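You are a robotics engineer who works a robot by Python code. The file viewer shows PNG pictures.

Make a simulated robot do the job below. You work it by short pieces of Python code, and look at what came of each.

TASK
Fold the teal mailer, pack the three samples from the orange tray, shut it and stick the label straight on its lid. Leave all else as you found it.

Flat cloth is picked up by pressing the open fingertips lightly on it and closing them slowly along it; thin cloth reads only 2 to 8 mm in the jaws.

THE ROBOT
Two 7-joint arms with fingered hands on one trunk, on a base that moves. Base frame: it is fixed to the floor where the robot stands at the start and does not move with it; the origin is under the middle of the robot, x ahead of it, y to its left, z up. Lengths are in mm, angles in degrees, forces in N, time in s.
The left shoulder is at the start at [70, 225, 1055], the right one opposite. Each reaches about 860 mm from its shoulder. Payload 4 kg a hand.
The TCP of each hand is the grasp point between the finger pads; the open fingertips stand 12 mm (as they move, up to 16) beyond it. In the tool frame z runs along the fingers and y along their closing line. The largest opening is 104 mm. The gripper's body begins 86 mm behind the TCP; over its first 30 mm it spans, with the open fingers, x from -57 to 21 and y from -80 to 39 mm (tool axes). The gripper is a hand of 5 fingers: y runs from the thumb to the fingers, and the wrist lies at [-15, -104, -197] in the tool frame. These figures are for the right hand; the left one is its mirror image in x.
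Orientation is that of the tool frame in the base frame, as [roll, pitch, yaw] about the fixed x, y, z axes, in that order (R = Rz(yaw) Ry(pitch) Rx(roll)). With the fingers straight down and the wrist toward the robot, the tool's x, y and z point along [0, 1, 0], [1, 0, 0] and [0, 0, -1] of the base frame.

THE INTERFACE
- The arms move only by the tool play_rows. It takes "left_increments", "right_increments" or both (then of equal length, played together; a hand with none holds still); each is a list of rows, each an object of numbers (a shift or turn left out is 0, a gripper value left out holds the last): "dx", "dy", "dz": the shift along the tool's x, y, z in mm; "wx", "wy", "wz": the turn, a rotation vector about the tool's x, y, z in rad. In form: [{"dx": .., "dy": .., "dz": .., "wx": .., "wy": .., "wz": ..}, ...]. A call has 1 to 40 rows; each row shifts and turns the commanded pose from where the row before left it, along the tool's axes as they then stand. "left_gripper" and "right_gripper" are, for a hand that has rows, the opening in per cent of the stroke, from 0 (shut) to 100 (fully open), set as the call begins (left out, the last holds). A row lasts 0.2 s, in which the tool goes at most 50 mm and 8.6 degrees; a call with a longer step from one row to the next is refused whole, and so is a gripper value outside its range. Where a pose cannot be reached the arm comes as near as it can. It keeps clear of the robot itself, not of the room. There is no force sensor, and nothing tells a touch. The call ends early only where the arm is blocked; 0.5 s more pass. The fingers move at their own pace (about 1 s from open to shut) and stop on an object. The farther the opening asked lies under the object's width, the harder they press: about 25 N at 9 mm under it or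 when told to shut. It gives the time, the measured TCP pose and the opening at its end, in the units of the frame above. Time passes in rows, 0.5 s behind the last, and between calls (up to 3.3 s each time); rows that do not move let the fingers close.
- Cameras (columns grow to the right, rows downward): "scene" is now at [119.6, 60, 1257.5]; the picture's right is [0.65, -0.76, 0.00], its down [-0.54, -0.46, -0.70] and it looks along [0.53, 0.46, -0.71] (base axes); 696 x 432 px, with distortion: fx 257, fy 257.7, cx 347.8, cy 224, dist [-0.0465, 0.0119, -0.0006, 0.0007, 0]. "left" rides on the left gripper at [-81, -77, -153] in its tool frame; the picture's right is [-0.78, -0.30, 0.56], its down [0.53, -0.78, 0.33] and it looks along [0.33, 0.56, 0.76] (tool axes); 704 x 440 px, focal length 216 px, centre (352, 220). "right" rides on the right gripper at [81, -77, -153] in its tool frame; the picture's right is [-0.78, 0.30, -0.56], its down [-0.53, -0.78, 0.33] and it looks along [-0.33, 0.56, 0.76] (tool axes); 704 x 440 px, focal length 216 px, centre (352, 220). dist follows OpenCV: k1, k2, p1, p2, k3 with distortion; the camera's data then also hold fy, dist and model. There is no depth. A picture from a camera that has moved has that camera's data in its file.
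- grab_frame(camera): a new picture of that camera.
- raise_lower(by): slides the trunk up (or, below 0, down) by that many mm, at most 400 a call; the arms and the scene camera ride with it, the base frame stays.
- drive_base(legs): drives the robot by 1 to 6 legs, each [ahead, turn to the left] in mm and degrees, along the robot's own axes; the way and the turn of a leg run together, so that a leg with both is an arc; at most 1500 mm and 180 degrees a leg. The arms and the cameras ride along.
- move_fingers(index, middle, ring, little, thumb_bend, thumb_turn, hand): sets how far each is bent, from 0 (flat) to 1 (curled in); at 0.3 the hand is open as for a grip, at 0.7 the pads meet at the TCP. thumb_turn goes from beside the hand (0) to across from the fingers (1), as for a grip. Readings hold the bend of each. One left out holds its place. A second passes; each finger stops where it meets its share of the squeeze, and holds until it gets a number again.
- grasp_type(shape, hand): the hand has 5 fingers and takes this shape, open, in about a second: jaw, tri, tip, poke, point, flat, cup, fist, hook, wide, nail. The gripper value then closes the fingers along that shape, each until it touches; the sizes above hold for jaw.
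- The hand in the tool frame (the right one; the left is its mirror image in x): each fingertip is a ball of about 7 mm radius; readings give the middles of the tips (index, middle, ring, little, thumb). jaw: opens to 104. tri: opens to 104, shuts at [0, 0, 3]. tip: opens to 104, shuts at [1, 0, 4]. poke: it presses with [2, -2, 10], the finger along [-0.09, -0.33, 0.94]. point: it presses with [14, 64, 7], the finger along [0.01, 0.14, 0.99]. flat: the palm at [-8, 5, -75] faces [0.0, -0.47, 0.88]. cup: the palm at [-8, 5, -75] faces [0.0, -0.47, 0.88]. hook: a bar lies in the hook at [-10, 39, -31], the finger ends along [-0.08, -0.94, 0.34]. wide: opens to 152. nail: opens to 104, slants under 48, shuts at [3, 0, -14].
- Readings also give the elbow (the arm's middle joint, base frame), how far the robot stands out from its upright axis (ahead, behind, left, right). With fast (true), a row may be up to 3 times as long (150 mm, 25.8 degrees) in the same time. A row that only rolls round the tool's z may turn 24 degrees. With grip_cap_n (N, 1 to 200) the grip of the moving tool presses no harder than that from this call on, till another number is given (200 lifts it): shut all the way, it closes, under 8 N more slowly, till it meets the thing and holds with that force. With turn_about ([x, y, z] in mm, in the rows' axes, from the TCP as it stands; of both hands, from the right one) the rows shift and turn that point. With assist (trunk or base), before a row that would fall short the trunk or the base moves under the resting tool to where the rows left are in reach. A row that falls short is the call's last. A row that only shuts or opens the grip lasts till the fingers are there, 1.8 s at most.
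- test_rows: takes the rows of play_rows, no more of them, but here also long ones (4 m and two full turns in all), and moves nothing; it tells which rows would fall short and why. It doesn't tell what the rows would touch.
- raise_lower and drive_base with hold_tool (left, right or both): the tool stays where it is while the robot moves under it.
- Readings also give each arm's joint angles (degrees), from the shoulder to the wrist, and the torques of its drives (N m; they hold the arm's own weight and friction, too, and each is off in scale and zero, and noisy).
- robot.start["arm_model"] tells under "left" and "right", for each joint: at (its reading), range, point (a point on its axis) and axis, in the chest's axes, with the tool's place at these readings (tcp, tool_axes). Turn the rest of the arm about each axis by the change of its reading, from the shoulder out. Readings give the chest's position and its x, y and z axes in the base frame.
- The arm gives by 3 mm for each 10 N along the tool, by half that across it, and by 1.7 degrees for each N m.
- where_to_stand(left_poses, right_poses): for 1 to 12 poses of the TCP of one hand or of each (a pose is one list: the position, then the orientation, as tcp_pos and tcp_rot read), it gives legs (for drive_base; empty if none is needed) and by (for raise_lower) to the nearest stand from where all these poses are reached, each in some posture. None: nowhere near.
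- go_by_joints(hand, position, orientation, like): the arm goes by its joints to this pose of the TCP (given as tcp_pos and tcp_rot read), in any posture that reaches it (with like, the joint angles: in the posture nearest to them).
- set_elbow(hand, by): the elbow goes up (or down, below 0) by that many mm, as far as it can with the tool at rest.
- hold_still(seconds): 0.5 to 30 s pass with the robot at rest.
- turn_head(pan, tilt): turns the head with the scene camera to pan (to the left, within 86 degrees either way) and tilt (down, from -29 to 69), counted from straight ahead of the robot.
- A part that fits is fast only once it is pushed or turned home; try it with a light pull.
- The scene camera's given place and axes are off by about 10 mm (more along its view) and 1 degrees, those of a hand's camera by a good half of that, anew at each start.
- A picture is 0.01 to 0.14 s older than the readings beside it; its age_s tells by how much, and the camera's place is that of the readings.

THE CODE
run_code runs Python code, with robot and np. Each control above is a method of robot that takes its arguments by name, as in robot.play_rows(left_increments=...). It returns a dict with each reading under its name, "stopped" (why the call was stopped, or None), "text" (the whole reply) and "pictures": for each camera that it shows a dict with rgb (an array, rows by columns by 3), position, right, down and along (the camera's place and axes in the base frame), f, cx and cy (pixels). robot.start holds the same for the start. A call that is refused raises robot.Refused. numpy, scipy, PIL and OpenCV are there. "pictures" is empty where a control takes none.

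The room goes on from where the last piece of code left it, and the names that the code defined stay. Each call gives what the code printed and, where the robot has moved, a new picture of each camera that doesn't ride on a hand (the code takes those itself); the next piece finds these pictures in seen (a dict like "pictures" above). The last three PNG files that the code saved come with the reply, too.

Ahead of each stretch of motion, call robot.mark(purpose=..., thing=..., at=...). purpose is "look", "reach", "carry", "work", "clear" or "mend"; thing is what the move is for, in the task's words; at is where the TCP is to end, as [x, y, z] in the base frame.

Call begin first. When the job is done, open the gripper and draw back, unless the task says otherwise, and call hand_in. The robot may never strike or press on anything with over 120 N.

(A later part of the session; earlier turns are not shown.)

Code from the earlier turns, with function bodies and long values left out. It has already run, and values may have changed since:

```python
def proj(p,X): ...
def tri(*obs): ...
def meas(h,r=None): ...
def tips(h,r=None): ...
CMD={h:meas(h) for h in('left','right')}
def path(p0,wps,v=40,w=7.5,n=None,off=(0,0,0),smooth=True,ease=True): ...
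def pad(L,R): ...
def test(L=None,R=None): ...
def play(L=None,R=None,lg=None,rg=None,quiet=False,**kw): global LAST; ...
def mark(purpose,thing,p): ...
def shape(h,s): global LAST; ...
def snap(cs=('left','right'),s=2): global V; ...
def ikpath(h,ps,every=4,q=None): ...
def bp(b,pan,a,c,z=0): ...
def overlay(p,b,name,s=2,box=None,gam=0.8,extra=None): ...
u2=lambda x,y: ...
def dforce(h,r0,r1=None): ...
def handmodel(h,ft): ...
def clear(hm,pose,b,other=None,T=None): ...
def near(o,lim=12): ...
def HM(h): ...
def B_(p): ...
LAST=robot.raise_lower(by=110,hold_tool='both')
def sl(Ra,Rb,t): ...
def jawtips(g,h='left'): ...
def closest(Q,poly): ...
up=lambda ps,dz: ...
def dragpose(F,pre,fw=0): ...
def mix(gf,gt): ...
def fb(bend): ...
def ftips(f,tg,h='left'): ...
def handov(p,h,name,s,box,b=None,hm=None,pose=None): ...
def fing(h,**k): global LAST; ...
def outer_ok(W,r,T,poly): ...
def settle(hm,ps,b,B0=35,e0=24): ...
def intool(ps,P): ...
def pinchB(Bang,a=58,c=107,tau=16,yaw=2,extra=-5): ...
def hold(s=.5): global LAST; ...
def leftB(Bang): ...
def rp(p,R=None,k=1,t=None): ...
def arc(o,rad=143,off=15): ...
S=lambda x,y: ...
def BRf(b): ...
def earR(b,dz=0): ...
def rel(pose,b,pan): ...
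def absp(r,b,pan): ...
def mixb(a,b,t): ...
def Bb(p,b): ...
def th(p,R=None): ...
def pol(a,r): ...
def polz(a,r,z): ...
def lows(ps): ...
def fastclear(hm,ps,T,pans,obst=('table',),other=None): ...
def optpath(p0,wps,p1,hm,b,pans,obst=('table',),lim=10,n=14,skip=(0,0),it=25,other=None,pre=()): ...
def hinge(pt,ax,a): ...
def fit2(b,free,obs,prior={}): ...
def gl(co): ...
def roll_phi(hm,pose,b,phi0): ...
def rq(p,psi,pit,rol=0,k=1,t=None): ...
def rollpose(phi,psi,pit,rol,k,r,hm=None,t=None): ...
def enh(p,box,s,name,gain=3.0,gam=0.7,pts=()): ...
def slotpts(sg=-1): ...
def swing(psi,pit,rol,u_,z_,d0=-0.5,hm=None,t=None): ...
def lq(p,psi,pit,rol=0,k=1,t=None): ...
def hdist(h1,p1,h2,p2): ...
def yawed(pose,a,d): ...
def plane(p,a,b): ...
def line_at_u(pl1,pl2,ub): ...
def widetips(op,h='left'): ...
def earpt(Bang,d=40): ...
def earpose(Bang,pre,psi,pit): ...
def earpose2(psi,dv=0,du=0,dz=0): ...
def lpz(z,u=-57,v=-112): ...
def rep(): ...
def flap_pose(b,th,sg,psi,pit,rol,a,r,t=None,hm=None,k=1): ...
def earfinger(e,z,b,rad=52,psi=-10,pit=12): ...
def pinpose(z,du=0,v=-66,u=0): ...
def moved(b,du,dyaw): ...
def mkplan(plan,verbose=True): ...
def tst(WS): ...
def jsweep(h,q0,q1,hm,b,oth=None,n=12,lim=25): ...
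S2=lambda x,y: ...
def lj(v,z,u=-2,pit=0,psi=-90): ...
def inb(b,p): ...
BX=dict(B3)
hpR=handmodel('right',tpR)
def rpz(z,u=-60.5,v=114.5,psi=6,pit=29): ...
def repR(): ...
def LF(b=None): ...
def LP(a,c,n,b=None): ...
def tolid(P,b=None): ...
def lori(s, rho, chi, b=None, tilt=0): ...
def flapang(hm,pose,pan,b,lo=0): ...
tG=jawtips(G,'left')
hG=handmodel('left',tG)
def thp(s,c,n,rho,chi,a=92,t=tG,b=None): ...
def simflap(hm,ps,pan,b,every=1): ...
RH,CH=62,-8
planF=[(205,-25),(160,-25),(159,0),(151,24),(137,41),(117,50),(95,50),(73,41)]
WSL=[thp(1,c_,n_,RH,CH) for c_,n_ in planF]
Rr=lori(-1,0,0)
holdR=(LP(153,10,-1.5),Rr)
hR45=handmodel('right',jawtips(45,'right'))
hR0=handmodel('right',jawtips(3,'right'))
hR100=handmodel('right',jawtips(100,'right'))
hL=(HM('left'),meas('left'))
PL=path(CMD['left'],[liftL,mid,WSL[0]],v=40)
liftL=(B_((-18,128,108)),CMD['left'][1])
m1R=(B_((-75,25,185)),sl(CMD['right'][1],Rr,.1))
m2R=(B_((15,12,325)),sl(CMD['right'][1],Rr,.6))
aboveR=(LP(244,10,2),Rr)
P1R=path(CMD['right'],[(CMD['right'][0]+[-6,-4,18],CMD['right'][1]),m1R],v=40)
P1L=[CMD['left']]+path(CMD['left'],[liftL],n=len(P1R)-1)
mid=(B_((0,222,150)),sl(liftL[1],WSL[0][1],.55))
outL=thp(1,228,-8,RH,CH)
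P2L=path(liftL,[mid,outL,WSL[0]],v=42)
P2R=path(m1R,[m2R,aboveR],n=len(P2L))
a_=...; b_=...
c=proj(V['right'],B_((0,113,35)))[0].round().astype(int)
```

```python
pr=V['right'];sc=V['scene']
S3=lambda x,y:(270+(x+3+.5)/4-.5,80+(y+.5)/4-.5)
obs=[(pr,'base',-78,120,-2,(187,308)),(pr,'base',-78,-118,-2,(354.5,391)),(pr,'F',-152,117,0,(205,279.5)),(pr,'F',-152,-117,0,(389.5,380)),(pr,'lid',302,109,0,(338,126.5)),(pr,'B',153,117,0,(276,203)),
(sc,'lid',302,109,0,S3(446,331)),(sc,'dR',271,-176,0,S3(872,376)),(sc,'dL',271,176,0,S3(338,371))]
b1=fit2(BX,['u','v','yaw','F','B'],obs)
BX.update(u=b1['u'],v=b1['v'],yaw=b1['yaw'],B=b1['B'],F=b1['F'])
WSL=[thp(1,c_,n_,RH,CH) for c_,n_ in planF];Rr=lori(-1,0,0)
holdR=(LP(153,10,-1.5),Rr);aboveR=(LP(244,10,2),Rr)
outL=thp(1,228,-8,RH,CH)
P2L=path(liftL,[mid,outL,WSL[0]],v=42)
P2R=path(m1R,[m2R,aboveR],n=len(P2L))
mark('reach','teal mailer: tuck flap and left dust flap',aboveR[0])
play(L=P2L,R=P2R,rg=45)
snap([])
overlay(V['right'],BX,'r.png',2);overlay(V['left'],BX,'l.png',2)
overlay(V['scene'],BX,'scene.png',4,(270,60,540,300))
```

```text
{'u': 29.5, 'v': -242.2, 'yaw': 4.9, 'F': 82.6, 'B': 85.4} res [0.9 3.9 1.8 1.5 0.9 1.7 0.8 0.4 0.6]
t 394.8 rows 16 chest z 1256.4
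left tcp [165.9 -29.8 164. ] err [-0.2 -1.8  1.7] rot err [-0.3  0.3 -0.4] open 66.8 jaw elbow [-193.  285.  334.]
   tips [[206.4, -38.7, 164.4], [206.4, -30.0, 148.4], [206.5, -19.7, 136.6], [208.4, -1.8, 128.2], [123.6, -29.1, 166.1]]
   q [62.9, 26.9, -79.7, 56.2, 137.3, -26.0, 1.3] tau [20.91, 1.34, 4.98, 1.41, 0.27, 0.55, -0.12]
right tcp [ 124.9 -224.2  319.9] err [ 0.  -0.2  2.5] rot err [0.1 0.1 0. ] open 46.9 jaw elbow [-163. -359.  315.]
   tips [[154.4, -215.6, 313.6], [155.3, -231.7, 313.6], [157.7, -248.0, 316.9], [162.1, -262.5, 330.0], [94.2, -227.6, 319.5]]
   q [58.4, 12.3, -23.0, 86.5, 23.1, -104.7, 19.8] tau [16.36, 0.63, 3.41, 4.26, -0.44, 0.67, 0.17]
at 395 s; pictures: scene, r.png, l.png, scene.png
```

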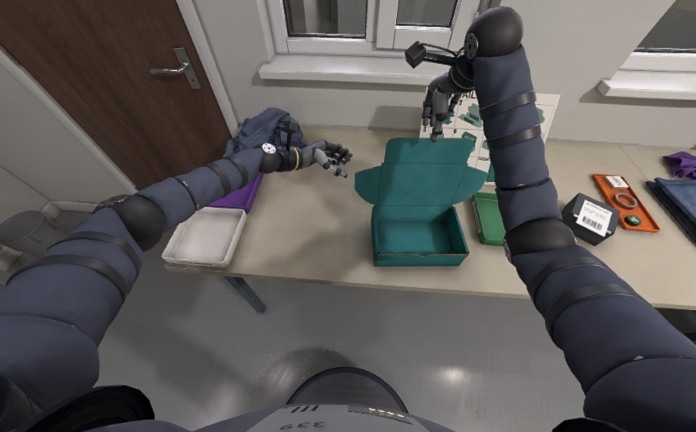

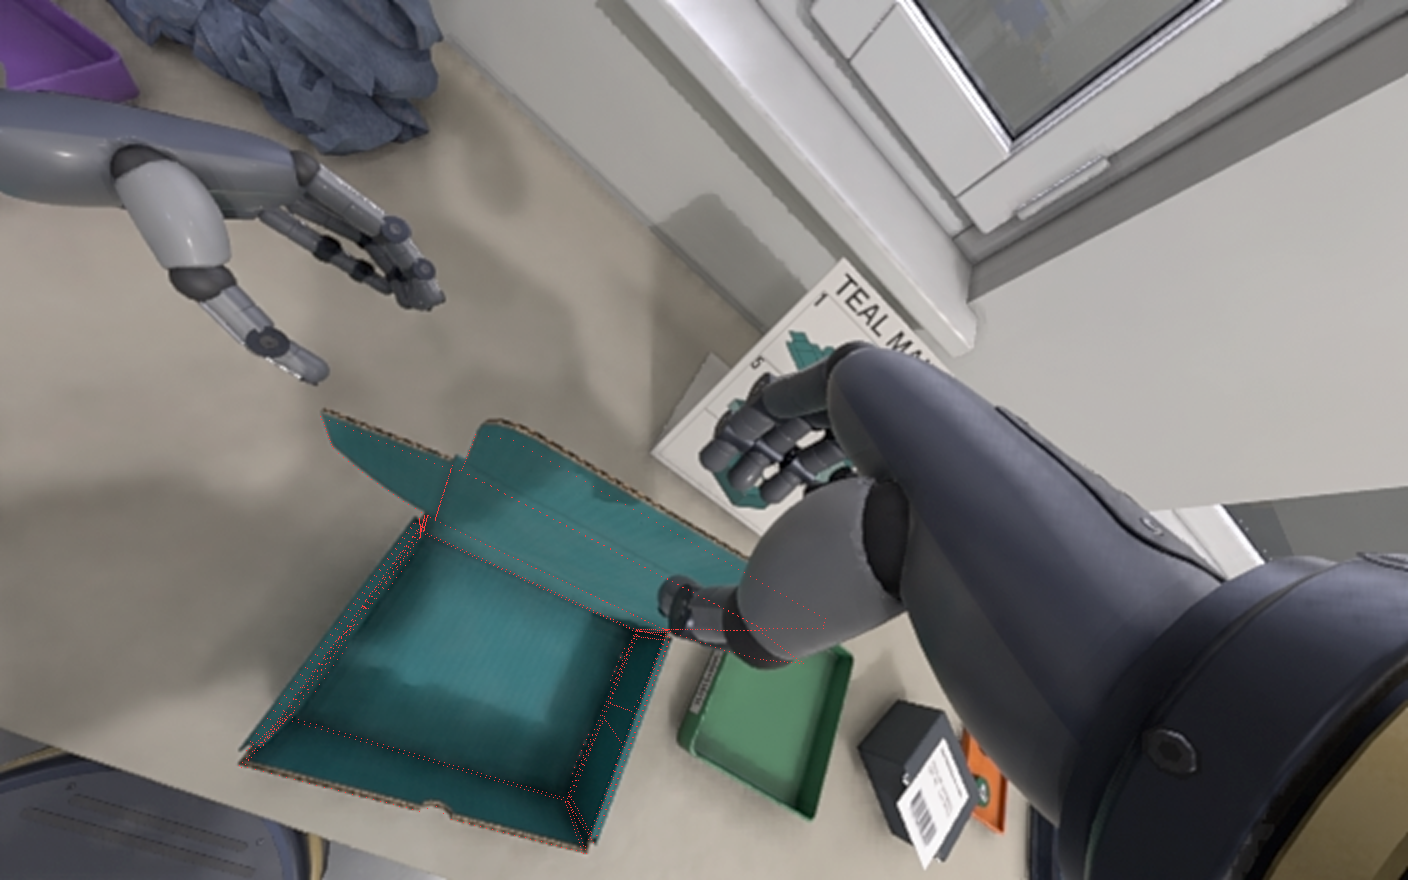

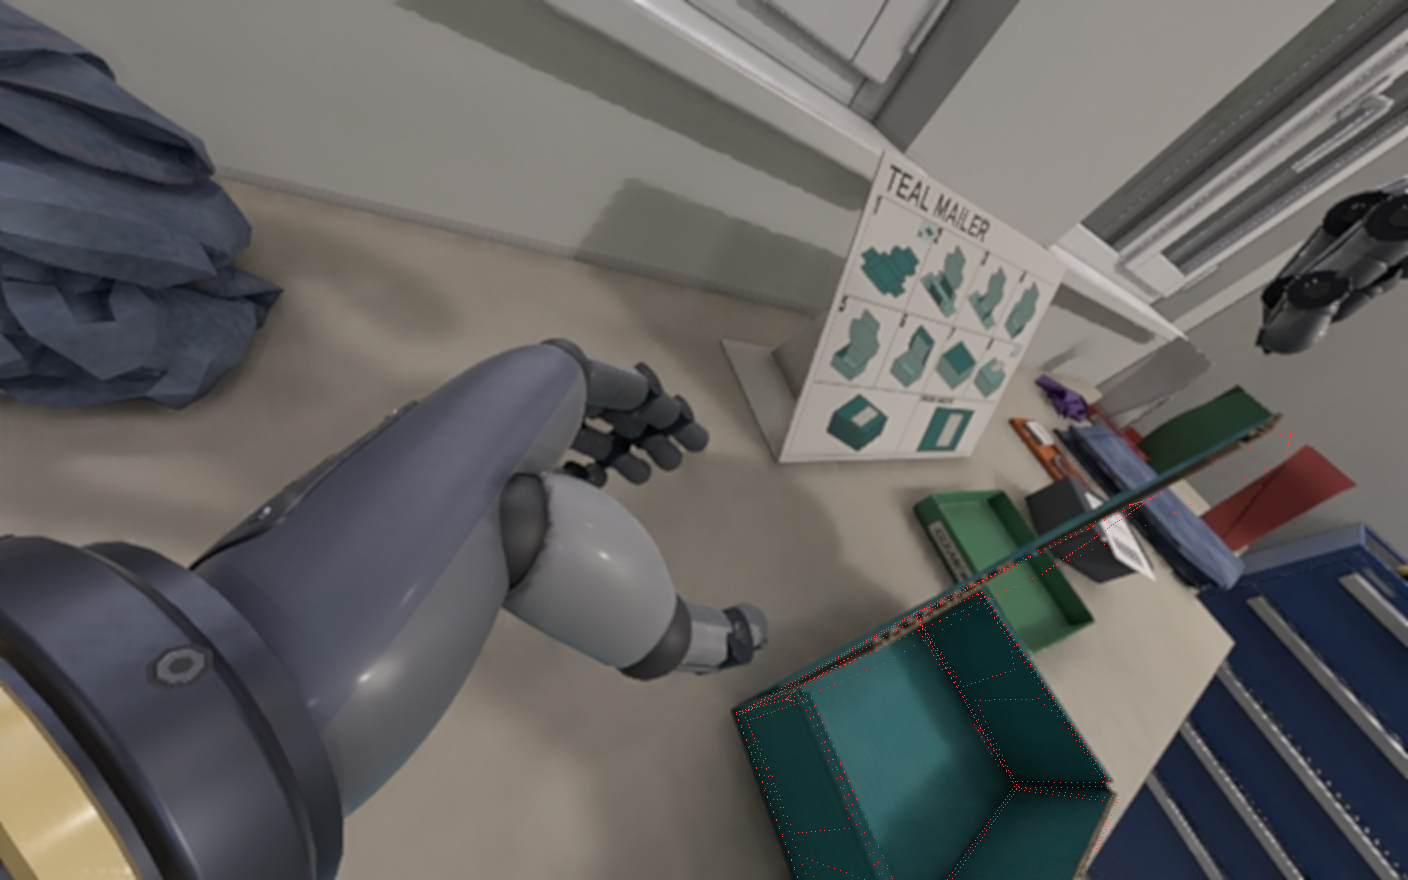

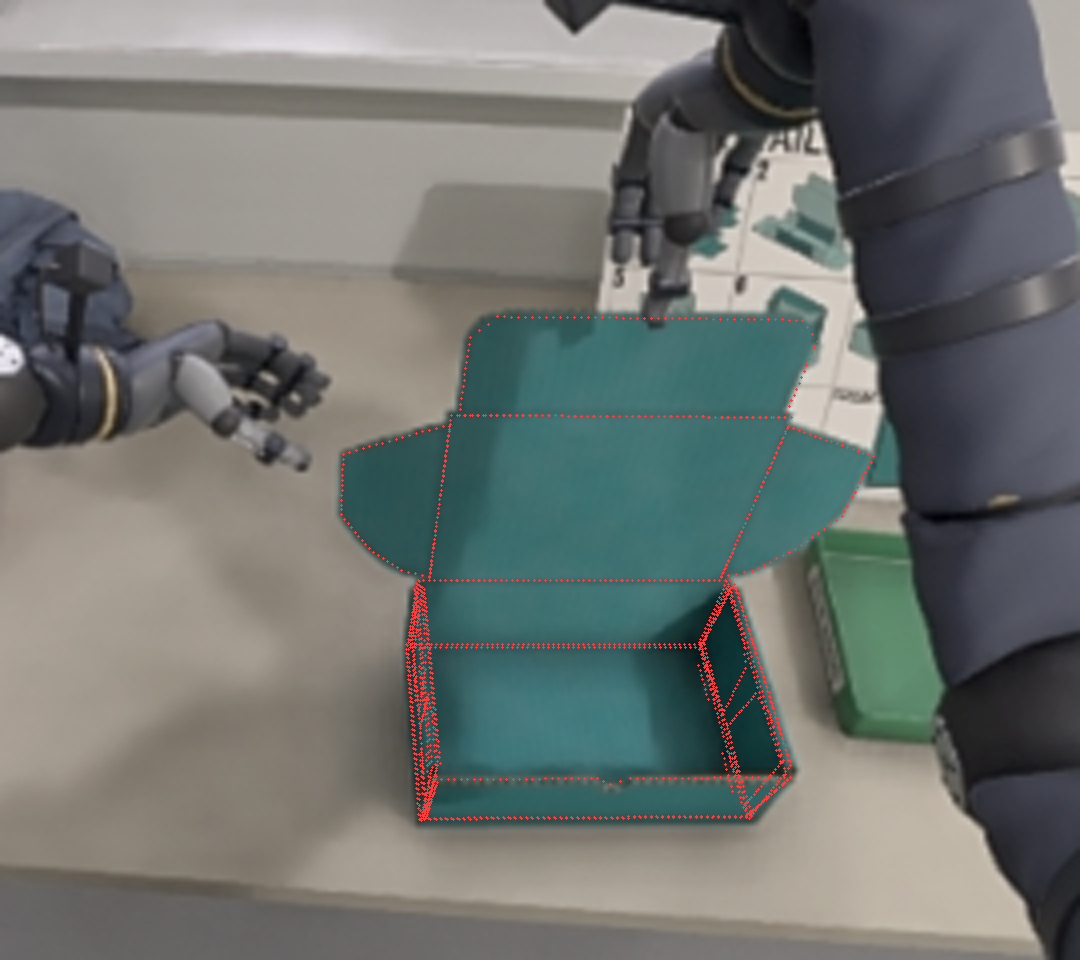

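```python
VB=dict(V);pr,pl_,sc=V['right'],V['left'],V['scene']
S4=lambda x,y:(270+(x+3+.5)/4-.5,60+(y+.5)/4-.5)
obs=[(pr,'tuck',372,90,-1.5,(249,210.5)),(pr,'dL',271,176,-1.5,(161.5,205.5)),(pr,'lid',302,109,-1.5,(227.5,228)),(pr,'F',-152,117,-1.5,(120,381.5)),(pr,'F',-152,-117,-1.5,(293,425)),
(pl_,'tuck',372,90,-1.5,(638,207)),(pl_,'F',-152,-117,-1.5,(557,396.5)),(pl_,'oL',77,197,-1.5,(367,356)),
(sc,'lid',302,109,0,S4(447,412)),(sc,'dR',271,-176,0,S4(872,456)),(sc,'dL',271,176,0,S4(338,452)),(sc,'base',-78,120,-2,S4(420,822)),(sc,'base',-78,-118,-2,S4(750,821))]
b1=fit2(BX,['u','v','yaw','F','B','lid'],obs,{'lid':(0,1)})
b2=fit2(BX,['u','v','z','yaw','F','B','lid'],obs,{'lid':(0,1)})
for b_ in(BX,b1,b2): print(LP(150,10,0,b_).round(1),LP(219,10,0,b_).round(1),LP(92,160,0,b_).round(1))
print(tri((pr,249,210.5),(pl_,638,207)))
```

```text
{'u': 35.9, 'v': -236.7, 'yaw': 5.8, 'F': 80.3, 'B': 86.2, 'lid': -0.5} res [ 4.7  6.4  5.5  3.7  3.1 14.4  1.6 30.   2.5  4.4  2.   3.   4.4]
{'u': 35.4, 'v': -236.6, 'z': 0.2, 'yaw': 5.7, 'F': 81.0, 'B': 86.2, 'lid': -0.7} res [ 5.3  6.9  5.7  3.9  3.  12.2  0.8 30.5  2.6  4.4  2.1  3.   4.3]
[ 120.2 -224.4  223.5] [ 125.1 -224.   292.3] [103.2 -75.3 165.6]
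[ 125.7 -217.5  223.5] [ 130.9 -217.   292.3] [106.3 -68.7 165.7]
[ 125.8 -217.5  224.7] [ 131.2 -217.   293.5] [106.4 -68.7 166.9]
(array([ 124.44051102, -135.38899656,  296.96708329]), [4.6, 4.6])
at 395 s; pictures: none, as the robot has not moved
```

```python
for k_ in [('dL',218,176),('dL',271,176),('oL',77,197),('tuck',372,90),('tuck',358,104),('lid',302,109),('B',153,117)]: print(k_,proj(pl_,bp(BX,*k_,-1.5)).round())
enh(pl_,(350,180,660,400),4,'a.png',1.5)
```

```text
('dL', 218, 176) [[396. 348.]]
('dL', 271, 176) [[440. 329.]]
('oL', 77, 197) [[400. 347.]]
('tuck', 372, 90) [[640. 226.]]
('tuck', 358, 104) [[609. 242.]]
('lid', 302, 109) [[519. 285.]]
('B', 153, 117) [[399. 341.]]
at 395 s; pictures: a.png
```

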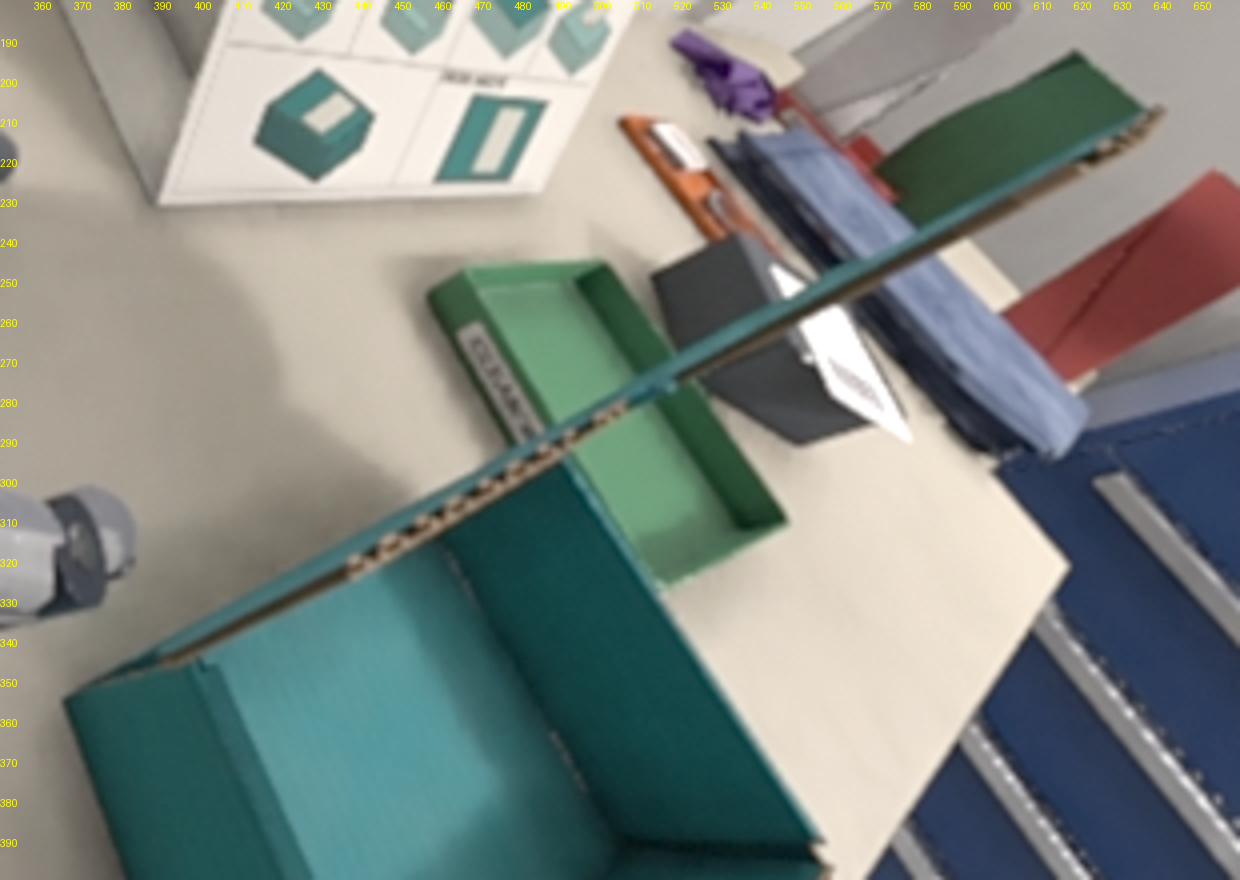

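```python
obs=[(pr,'tuck',372,90,-1.5,(249,210.5)),(pr,'dL',271,176,-1.5,(161.5,205.5)),(pr,'lid',302,109,-1.5,(227.5,228)),(pr,'F',-152,117,-1.5,(120,381.5)),(pr,'F',-152,-117,-1.5,(293,425)),
(pl_,'tuck',372,90,-1.5,np.array((640,207))),(pl_,'F',-152,-117,-1.5,(557,396.5)),(pl_,'base',77,121,-2,(366,355)),(pl_,'dL',218,176,-1.5,(390,345)),(pl_,'dL',271,176,-1.5,(436,322)),
(sc,'lid',302,109,0,S4(447,412)),(sc,'dR',271,-176,0,S4(872,456)),(sc,'dL',271,176,0,S4(338,452)),(sc,'base',-78,120,-2,S4(420,822)),(sc,'base',-78,-118,-2,S4(750,821))]
b1=fit2(BX,['u','v','yaw','F','B','lid'],obs,{'lid':(0,1)})
b2=fit2(BX,['u','v','z','yaw','F','B','lid'],obs,{'lid':(0,1)})
for b_ in(BX,b1,b2): print(LP(150,10,0,b_).round(1),LP(219,10,0,b_).round(1),LP(92,160,0,b_).round(1))
print(tri((pr,249,210.5),(pl_,640,207)),tri((pr,161.5,205.5),(pl_,436,322)),bp(b1,'dL',271,176,-1.5))
for p_,h_ in((pr,'right'),(pl_,'left')):
    for hh in('left','right'): print(h_,'cam sees',hh,'thumb at',proj(p_,tips(hh)[4]).round(),'index',proj(p_,tips(hh)[0]).round())
```

```text
{'u': 34.3, 'v': -240.0, 'yaw': 5.4, 'F': 81.3, 'B': 85.5, 'lid': 0.4} res [ 8.8  2.7  1.6  1.1  1.4 15.2  0.9  2.3  1.7  2.7  1.   2.7  0.8  2.
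  3. ]
{'u': 32.1, 'v': -239.1, 'z': 2.8, 'yaw': 5.3, 'F': 84.2, 'B': 84.6, 'lid': 0.7} res [9.1 5.  3.4 2.5 1.6 8.4 2.1 1.2 3.5 2.2 2.  3.3 1.9 2.2 2.8]
[ 120.2 -224.4  223.5] [ 125.1 -224.   292.3] [103.2 -75.3 165.6]
[ 124.7 -221.4  223.5] [ 129.6 -220.9  292.3] [106.4 -72.5 165.6]
[ 125.3 -220.4  227.1] [ 130.9 -219.9  295.8] [106.7 -71.5 169.3]
(array([ 124.12910202, -135.46097572,  297.54647885]), [4.5, 4.5]) (array([108.17890627, -58.38767888, 190.85959689]), [1.6, 1.6]) [108.27216641 -56.22299533 191.46218842]
right cam sees left thumb at [[153. 186.]] index [[214. 150.]]
right cam sees right thumb at [[339. 301.]] index [[355. 230.]]
left cam sees left thumb at [[375. 321.]] index [[350. 225.]]
left cam sees right thumb at [[746. 235.]] index [[645. 174.]]
at 395 s; pictures: none, as the robot has not moved
```

```python
BX.update(u=33.3,v=-239.6,yaw=5.3,F=82.5,B=85.1,lid=0.4)
WSL=[thp(1,c_,n_,RH,CH) for c_,n_ in planF];Rr=lori(-1,0,0)
holdR=(LP(156,10,-1.5),Rr)
mark('reach','teal mailer: hold the lid by its tuck flap',holdR[0])
play(R=path(CMD['right'],[(LP(215,10,-1.5),Rr),holdR],v=25),L=path(CMD['left'],[WSL[1]],n=5),quiet=True)
rR1=LAST
snap([]);overlay(V['right'],BX,'r.png',2)
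print(tolid(meas('right')[0]).round(1),[tolid(t).round() for t in tips('right')],[tolid(t).round() for t in tips('left')])
```

```text
[157.8  12.   -1. ] [array([154.,  18., -31.]), array([154.,   2., -31.]), array([157., -14., -32.]), array([170., -29., -34.]), array([155.,  11.,  30.])] [array([  99.,  142., -106.]), array([  83.,  151., -108.]), array([  71.,  161., -110.]), array([  63.,  179., -114.]), array([ 94., 159., -24.])]
at 396 s; pictures: scene, r.png
```

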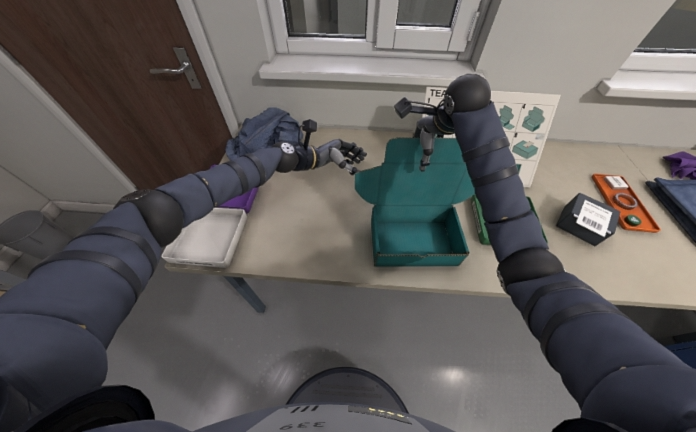

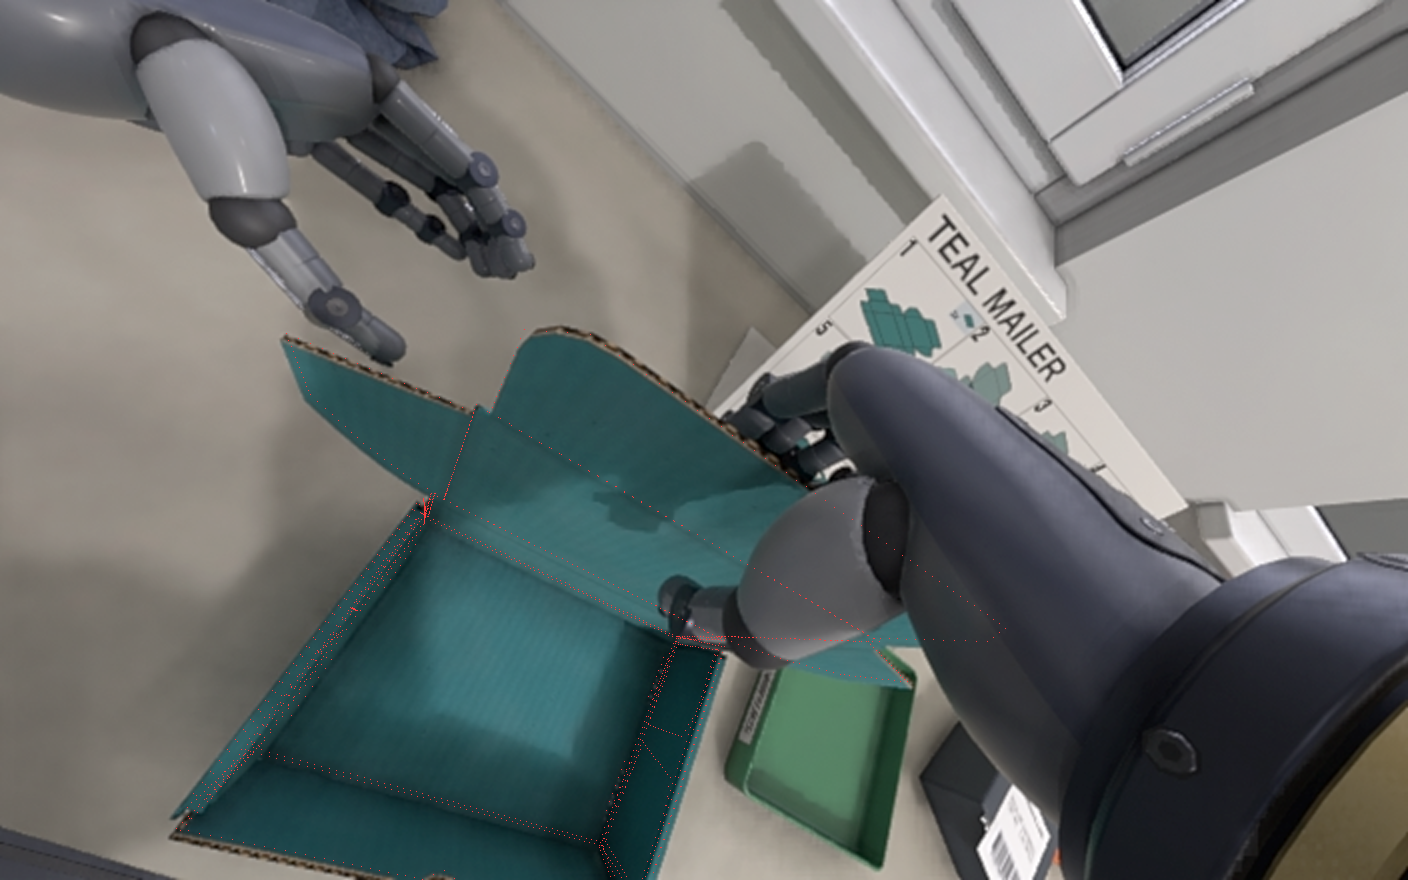

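```python
play(R=[(LP(153,10,-1.5),Rr)]*4,rg=0,quiet=True)
print(LAST['right_opening'],[tolid(t).round(1) for t in tips('right')]);dforce('right',rR1)
holdR2=(LP(145,10,-1),Rr)
mark('work','teal mailer: crease the left dust flap',WSL[3][0])
play(R=path(CMD['right'],[holdR2],n=2),quiet=True)
print(tolid(meas('right')[0]).round(1));dforce('right',rR1)
rL1=LAST
play(L=path(CMD['left'],WSL[2:4],v=12),quiet=True)
print([tolid(t).round(1) for t in tips('left')]);dforce('left',rL1);dforce('right',rR1)
snap([]);overlay(V['right'],dict(BX,dL=42),'r.png',2);overlay(V['scene'],dict(BX,dL=42),'scene.png',4,(270,60,540,300))
```

```text
18.3 [array([149.7,  16.8, -16.5]), array([149.9,  -0.2, -18.4]), array([153.2, -16.8, -13.3]), array([165.4, -32.9, -18.6]), array([151.4,  11.8,  15.4])]
right dF on hand [-0.9 -0.6  0.7] dtau [ 0.02 -0.26 -0.47 -0.32  0.03  0.13 -0.01]
[145.6  11.2  -2.3]
right dF on hand [-0.7 -0.8  2.1] dtau [-0.72 -0.35 -0.94 -0.75  0.09 -0.01  0.04]
[array([ 98.9, 136.6, -57.5]), array([ 83. , 145.2, -59.5]), array([ 71.3, 155.5, -61.4]), array([ 63.2, 173.1, -65.5]), array([ 93.9, 151.9,  22.3])]
left dF on hand [0.2 2.8 1.3] dtau [-1.65 -1.82  0.78  0.59 -0.13 -0.41  0.03]
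right dF on hand [-3.4 -1.2  0.8] dtau [ 0.5  -0.69 -0.12 -0.24 -0.19  0.6   0.35]
at 400 s; pictures: scene, r.png, scene.png
```

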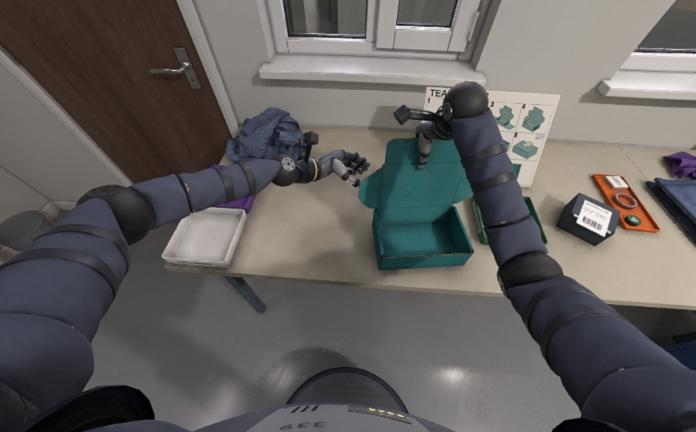

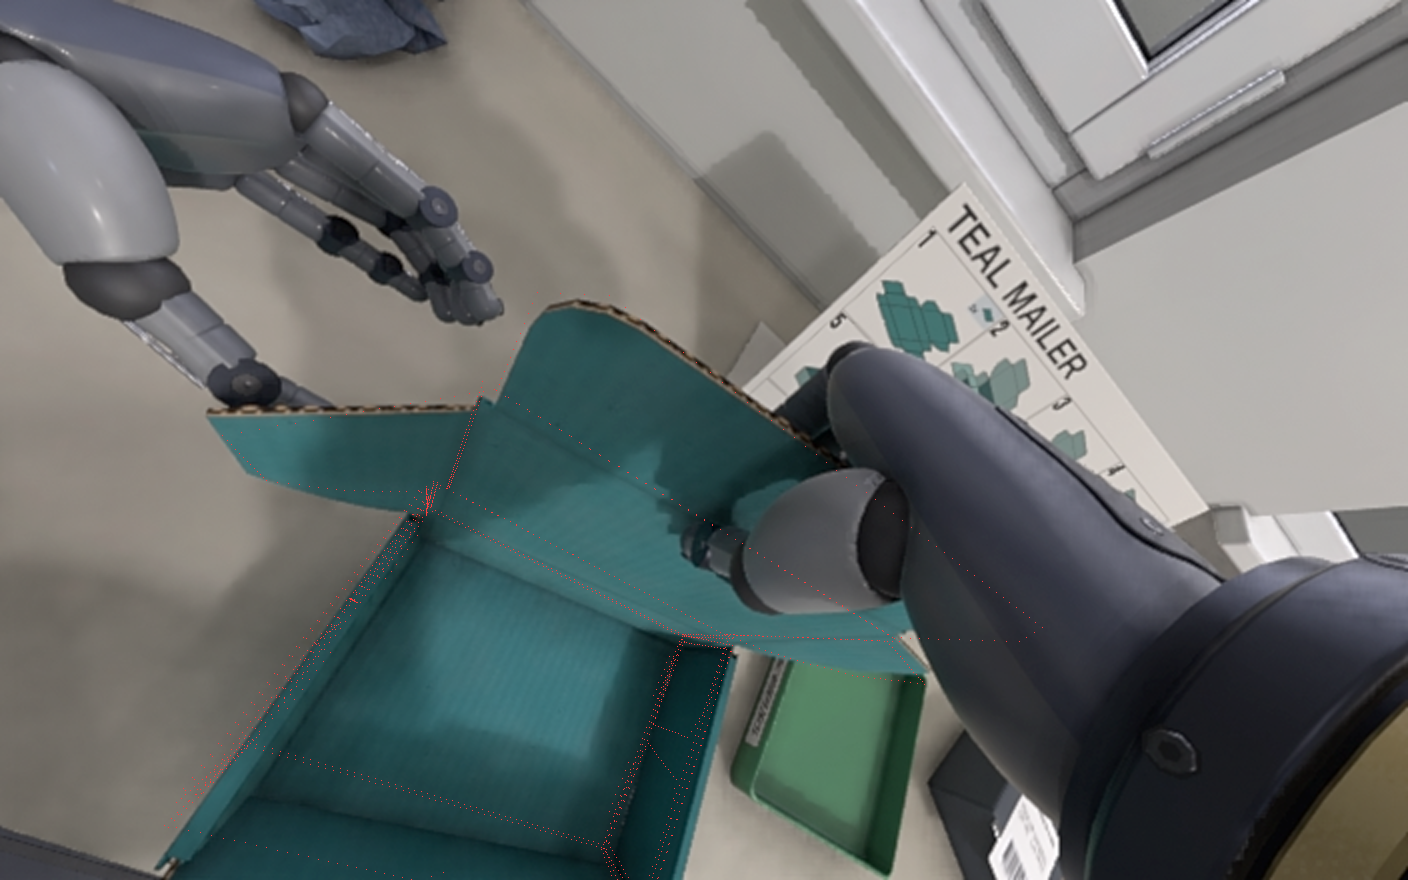

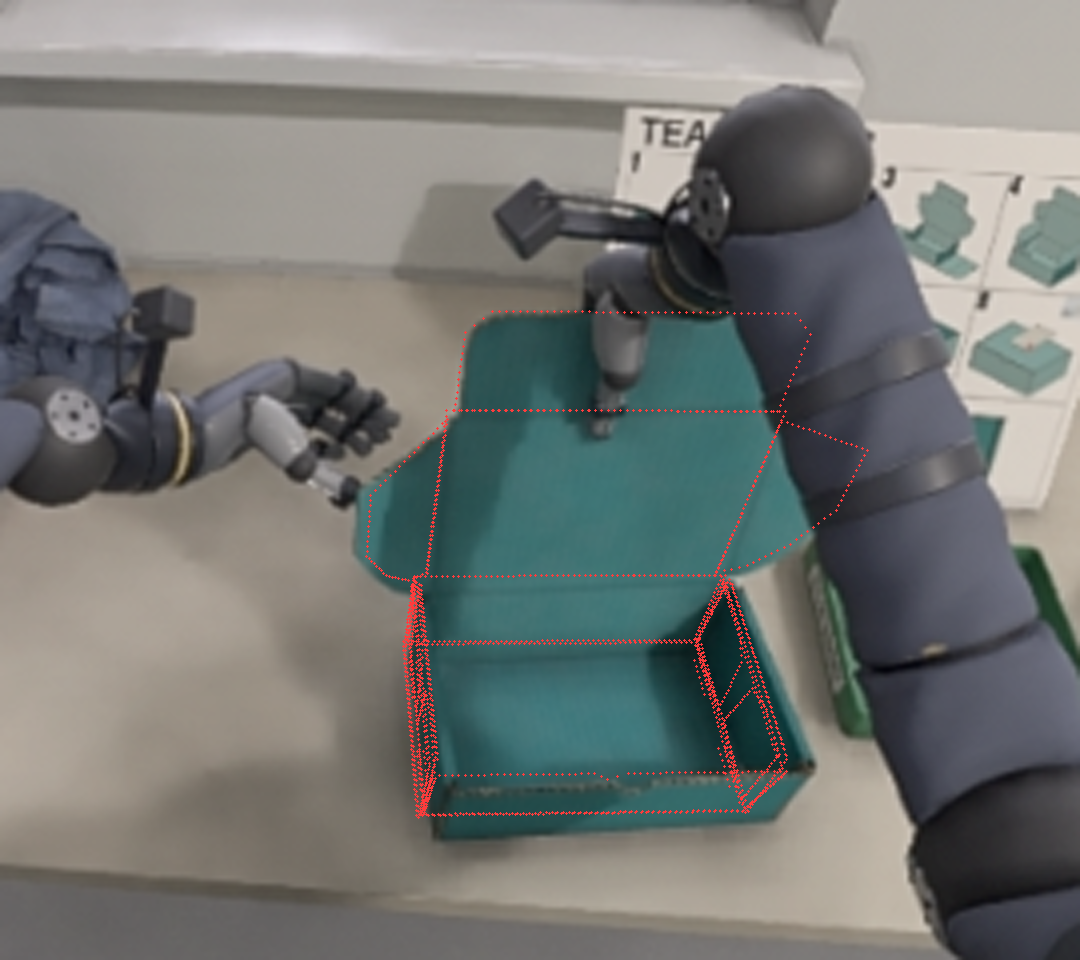

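```python
print(LAST['right_opening'],LAST['right_bend'],LAST['right_fingertips'],[tolid(t).round(1) for t in tips('right')])
enh(V['right'],(300,190,450,320),7,'a.png',1.5)
overlay(V['left'],dict(BX,dL=35),'l.png',2)
```

```text
0.0 [0.71, 0.71, 0.7, 0.7, 0.7, 1.0] [[3.8, 4.4, 4.2], [-12.0, 3.8, 2.7], [-27.5, 4.6, 1.1], [-42.8, 5.8, -10.7], [-1.0, -7.6, 2.8]] [array([140.5,  15.2,  -5.7]), array([142. ,  -0.6,  -5.3]), array([143.6, -16.1,  -6.3]), array([155.4, -31.4,  -7.8]), array([141.9,  10.2,   6.3])]
at 400 s; pictures: a.png, l.png
```

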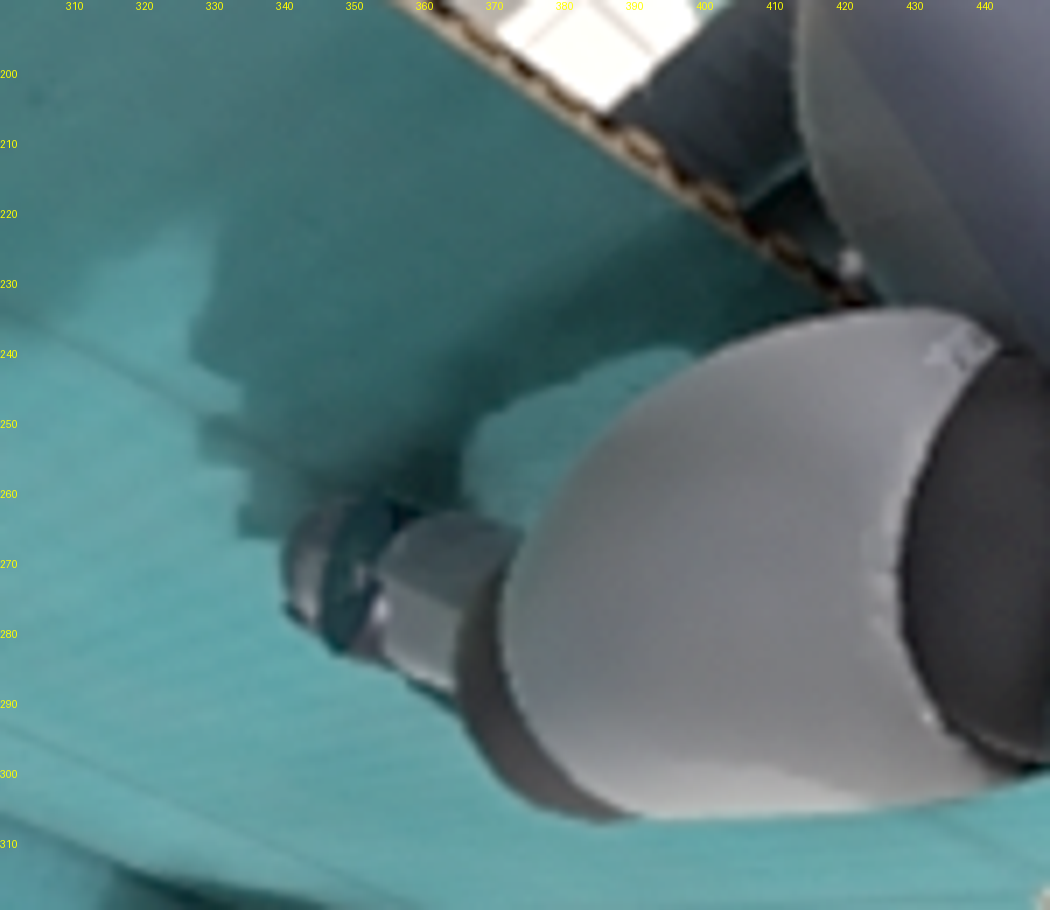

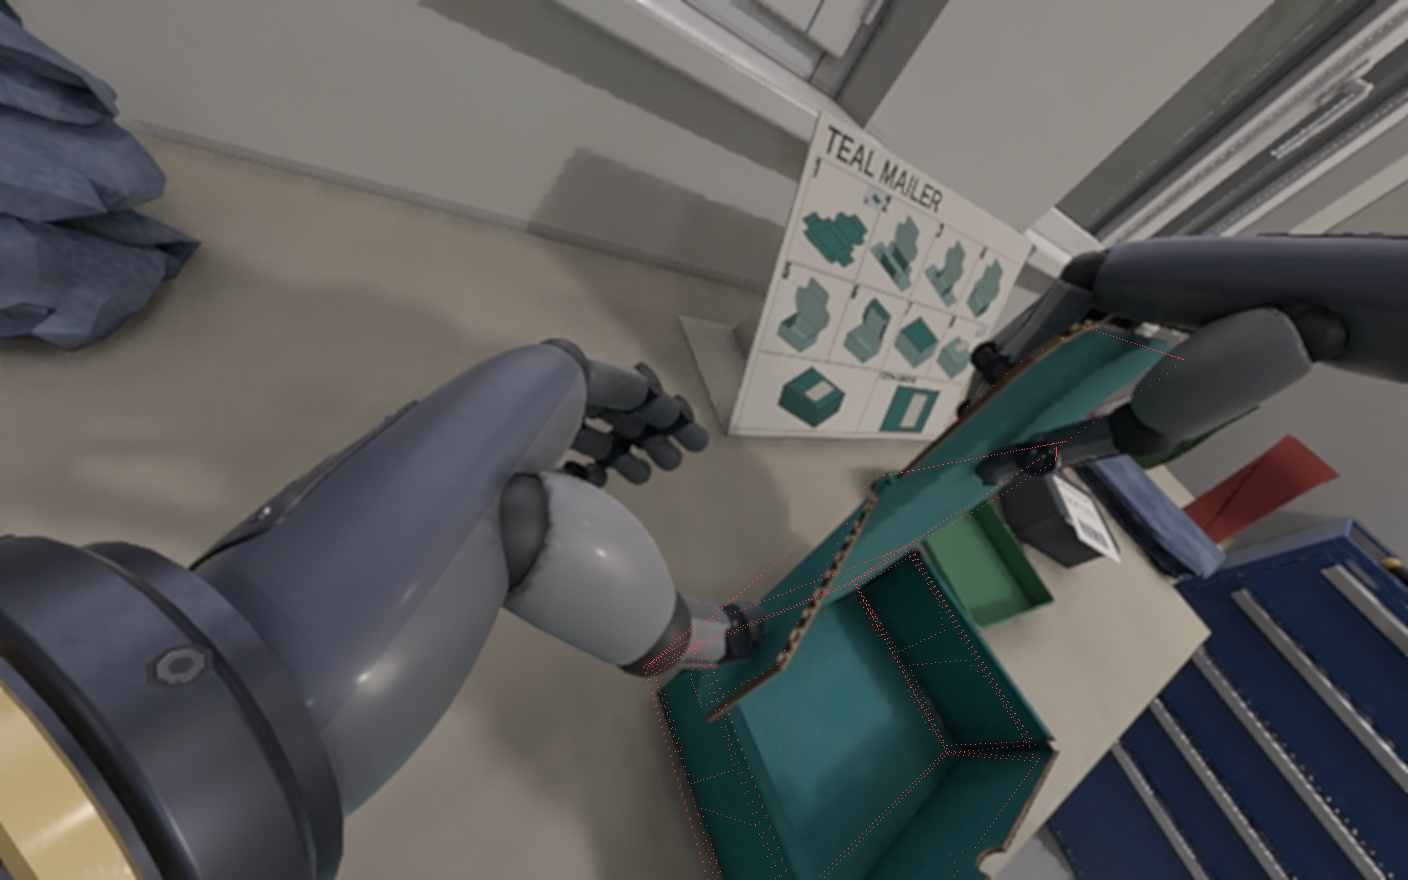

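```python
pr,pl_,sc=V['right'],V['left'],V['scene']
obs=[(pr,'tuck',372,90,-1.5,u2(580,302)),(pr,'dL',271,176,-1.5,u2(208,412)),(pr,'dL',218,176,-1.5,u2(247,472)),(pr,'lid',302,109,-1.5,u2(482,397)),(pr,'oL',-77,197,-1.5,u2(155,866)),(pr,'oL',77,197,-1.5,u2(409,514)),(pr,'oR',77,-197,-1.5,u2(737,650)),
(pl_,'F',-152,-117,-1.5,u2(1056,752)),(pl_,'base',77,121,-2,u2(655,692)),(pl_,'dL',218,176,-1.5,u2(709,718)),(pl_,'dL',271,176,-1.5,u2(782,664)),
(sc,'lid',302,109,0,S4(445,413)),(sc,'dL',271,176,0,S4(359,485)),(sc,'base',-78,120,-2,S4(440,840)),(sc,'base',-78,-118,-2,S4(772,821)),(sc,'F',-152,-117,-1.5,S4(812,770)),(sc,'F',-152,117,-1.5,S4(437,792))]
b1=fit2(dict(BX,dL=35),['u','v','yaw','B','lid','dL','tuck'],obs,{'B':(85,2)})
b2=fit2(dict(BX,dL=35),['u','v','z','pitch','roll','yaw','B','lid','dL','tuck'],obs,{'B':(85,2)})
for b_ in(b1,b2): print(tolid(tips('left')[4],b_).round(1),tolid(meas('right')[0],b_).round(1))
```

```text
{'u': 23.1, 'v': -247.0, 'yaw': 9.0, 'B': 81.5, 'lid': -0.3, 'dL': 30.3, 'tuck': 8.4} res [8.7 0.9 0.9 6.6 3.4 2.5 1.9 4.5 2.5 3.9 5.1 0.7 1.5 2.1 3.6 3.  4.3]
{'u': 22.5, 'v': -249.2, 'z': 4.5, 'pitch': -1.5, 'roll': -0.9, 'yaw': 8.4, 'B': 82.9, 'lid': 0.2, 'dL': 30.2, 'tuck': 8.6} res [5.6 1.6 1.6 7.  2.5 0.9 1.7 3.5 0.7 2.7 4.7 0.5 1.4 1.5 2.4 0.8 3.8]
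[ 94.9 153.   13.4] [145.9  10.9   2.7]
[ 93.9 153.3  13.3] [142.8  10.7   0.5]
at 400 s; pictures: none, as the robot has not moved
```

```python
BX.update(u=22.8,v=-248.,yaw=8.7,B=82.3,lid=0,dL=30,tuck=8)
def lpose(c_,n_,a=92): 
    R_=CMD['left'][1];return (LP(a,c_,n_)-R_@tG[4],R_)
hold3=(CMD['right'][0]+[0,0,-8],CMD['right'][1])
play(R=path(CMD['right'],[hold3],n=2)+[hold3],rg=0,grip_cap_n=200,quiet=True)
print(tolid(meas('right')[0]).round(1),LAST['right_opening'],LAST['right_fingertips']);dforce('right',rR1)
```

```text
[145.2  13.5  -2.8] 0.0 [[1.7, 3.4, 3.3], [-11.7, 4.8, 2.0], [-27.5, 4.6, 1.1], [-44.0, 5.3, -11.0], [-1.0, -7.6, 2.8]]
right dF on hand [-3.4 -0.2 11.7] dtau [-5.66  0.11 -2.14 -3.85 -0.32 -0.52  0.35]
at 401 s; pictures: scene
```

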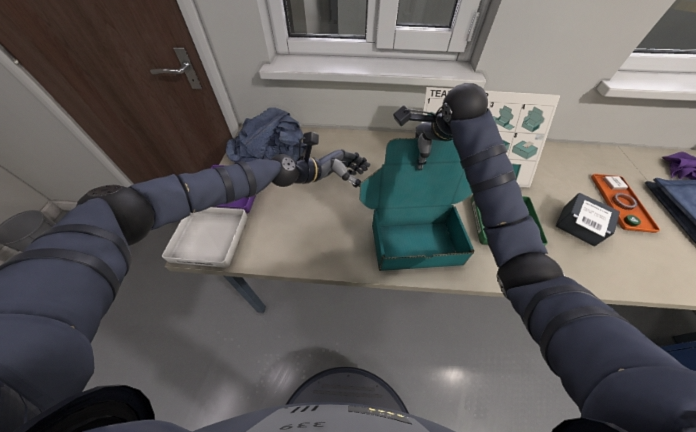

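```python
WSL=[thp(1,c_,n_,RH,CH+1) for c_,n_ in planF]
play(L=path(CMD['left'],[WSL[3],WSL[4],WSL[5]],v=12),quiet=True)
print([tolid(t).round(1) for t in tips('left')]);dforce('left',rL1);dforce('right',rR1)
snap([]);overlay(V['right'],dict(BX,dL=92),'r.png',2);overlay(V['scene'],dict(BX,dL=92),'scene.png',4,(270,60,540,300))
```

```text
[array([ 99.5, 103.8, -29.4]), array([ 83.5, 112.4, -31.4]), array([ 71.8, 122.7, -33.1]), array([ 63.7, 140.3, -37. ]), array([ 93.9, 118.6,  54.2])]
left dF on hand [-7.   7.1  4.7] dtau [-0.9  -2.01  0.78 -1.38 -0.46  0.43  0.02]
right dF on hand [-1.8  0.1 11.2] dtau [-6.29  0.36 -1.85 -3.13 -0.21 -0.74  0.32]
at 403 s; pictures: scene, r.png, scene.png
```

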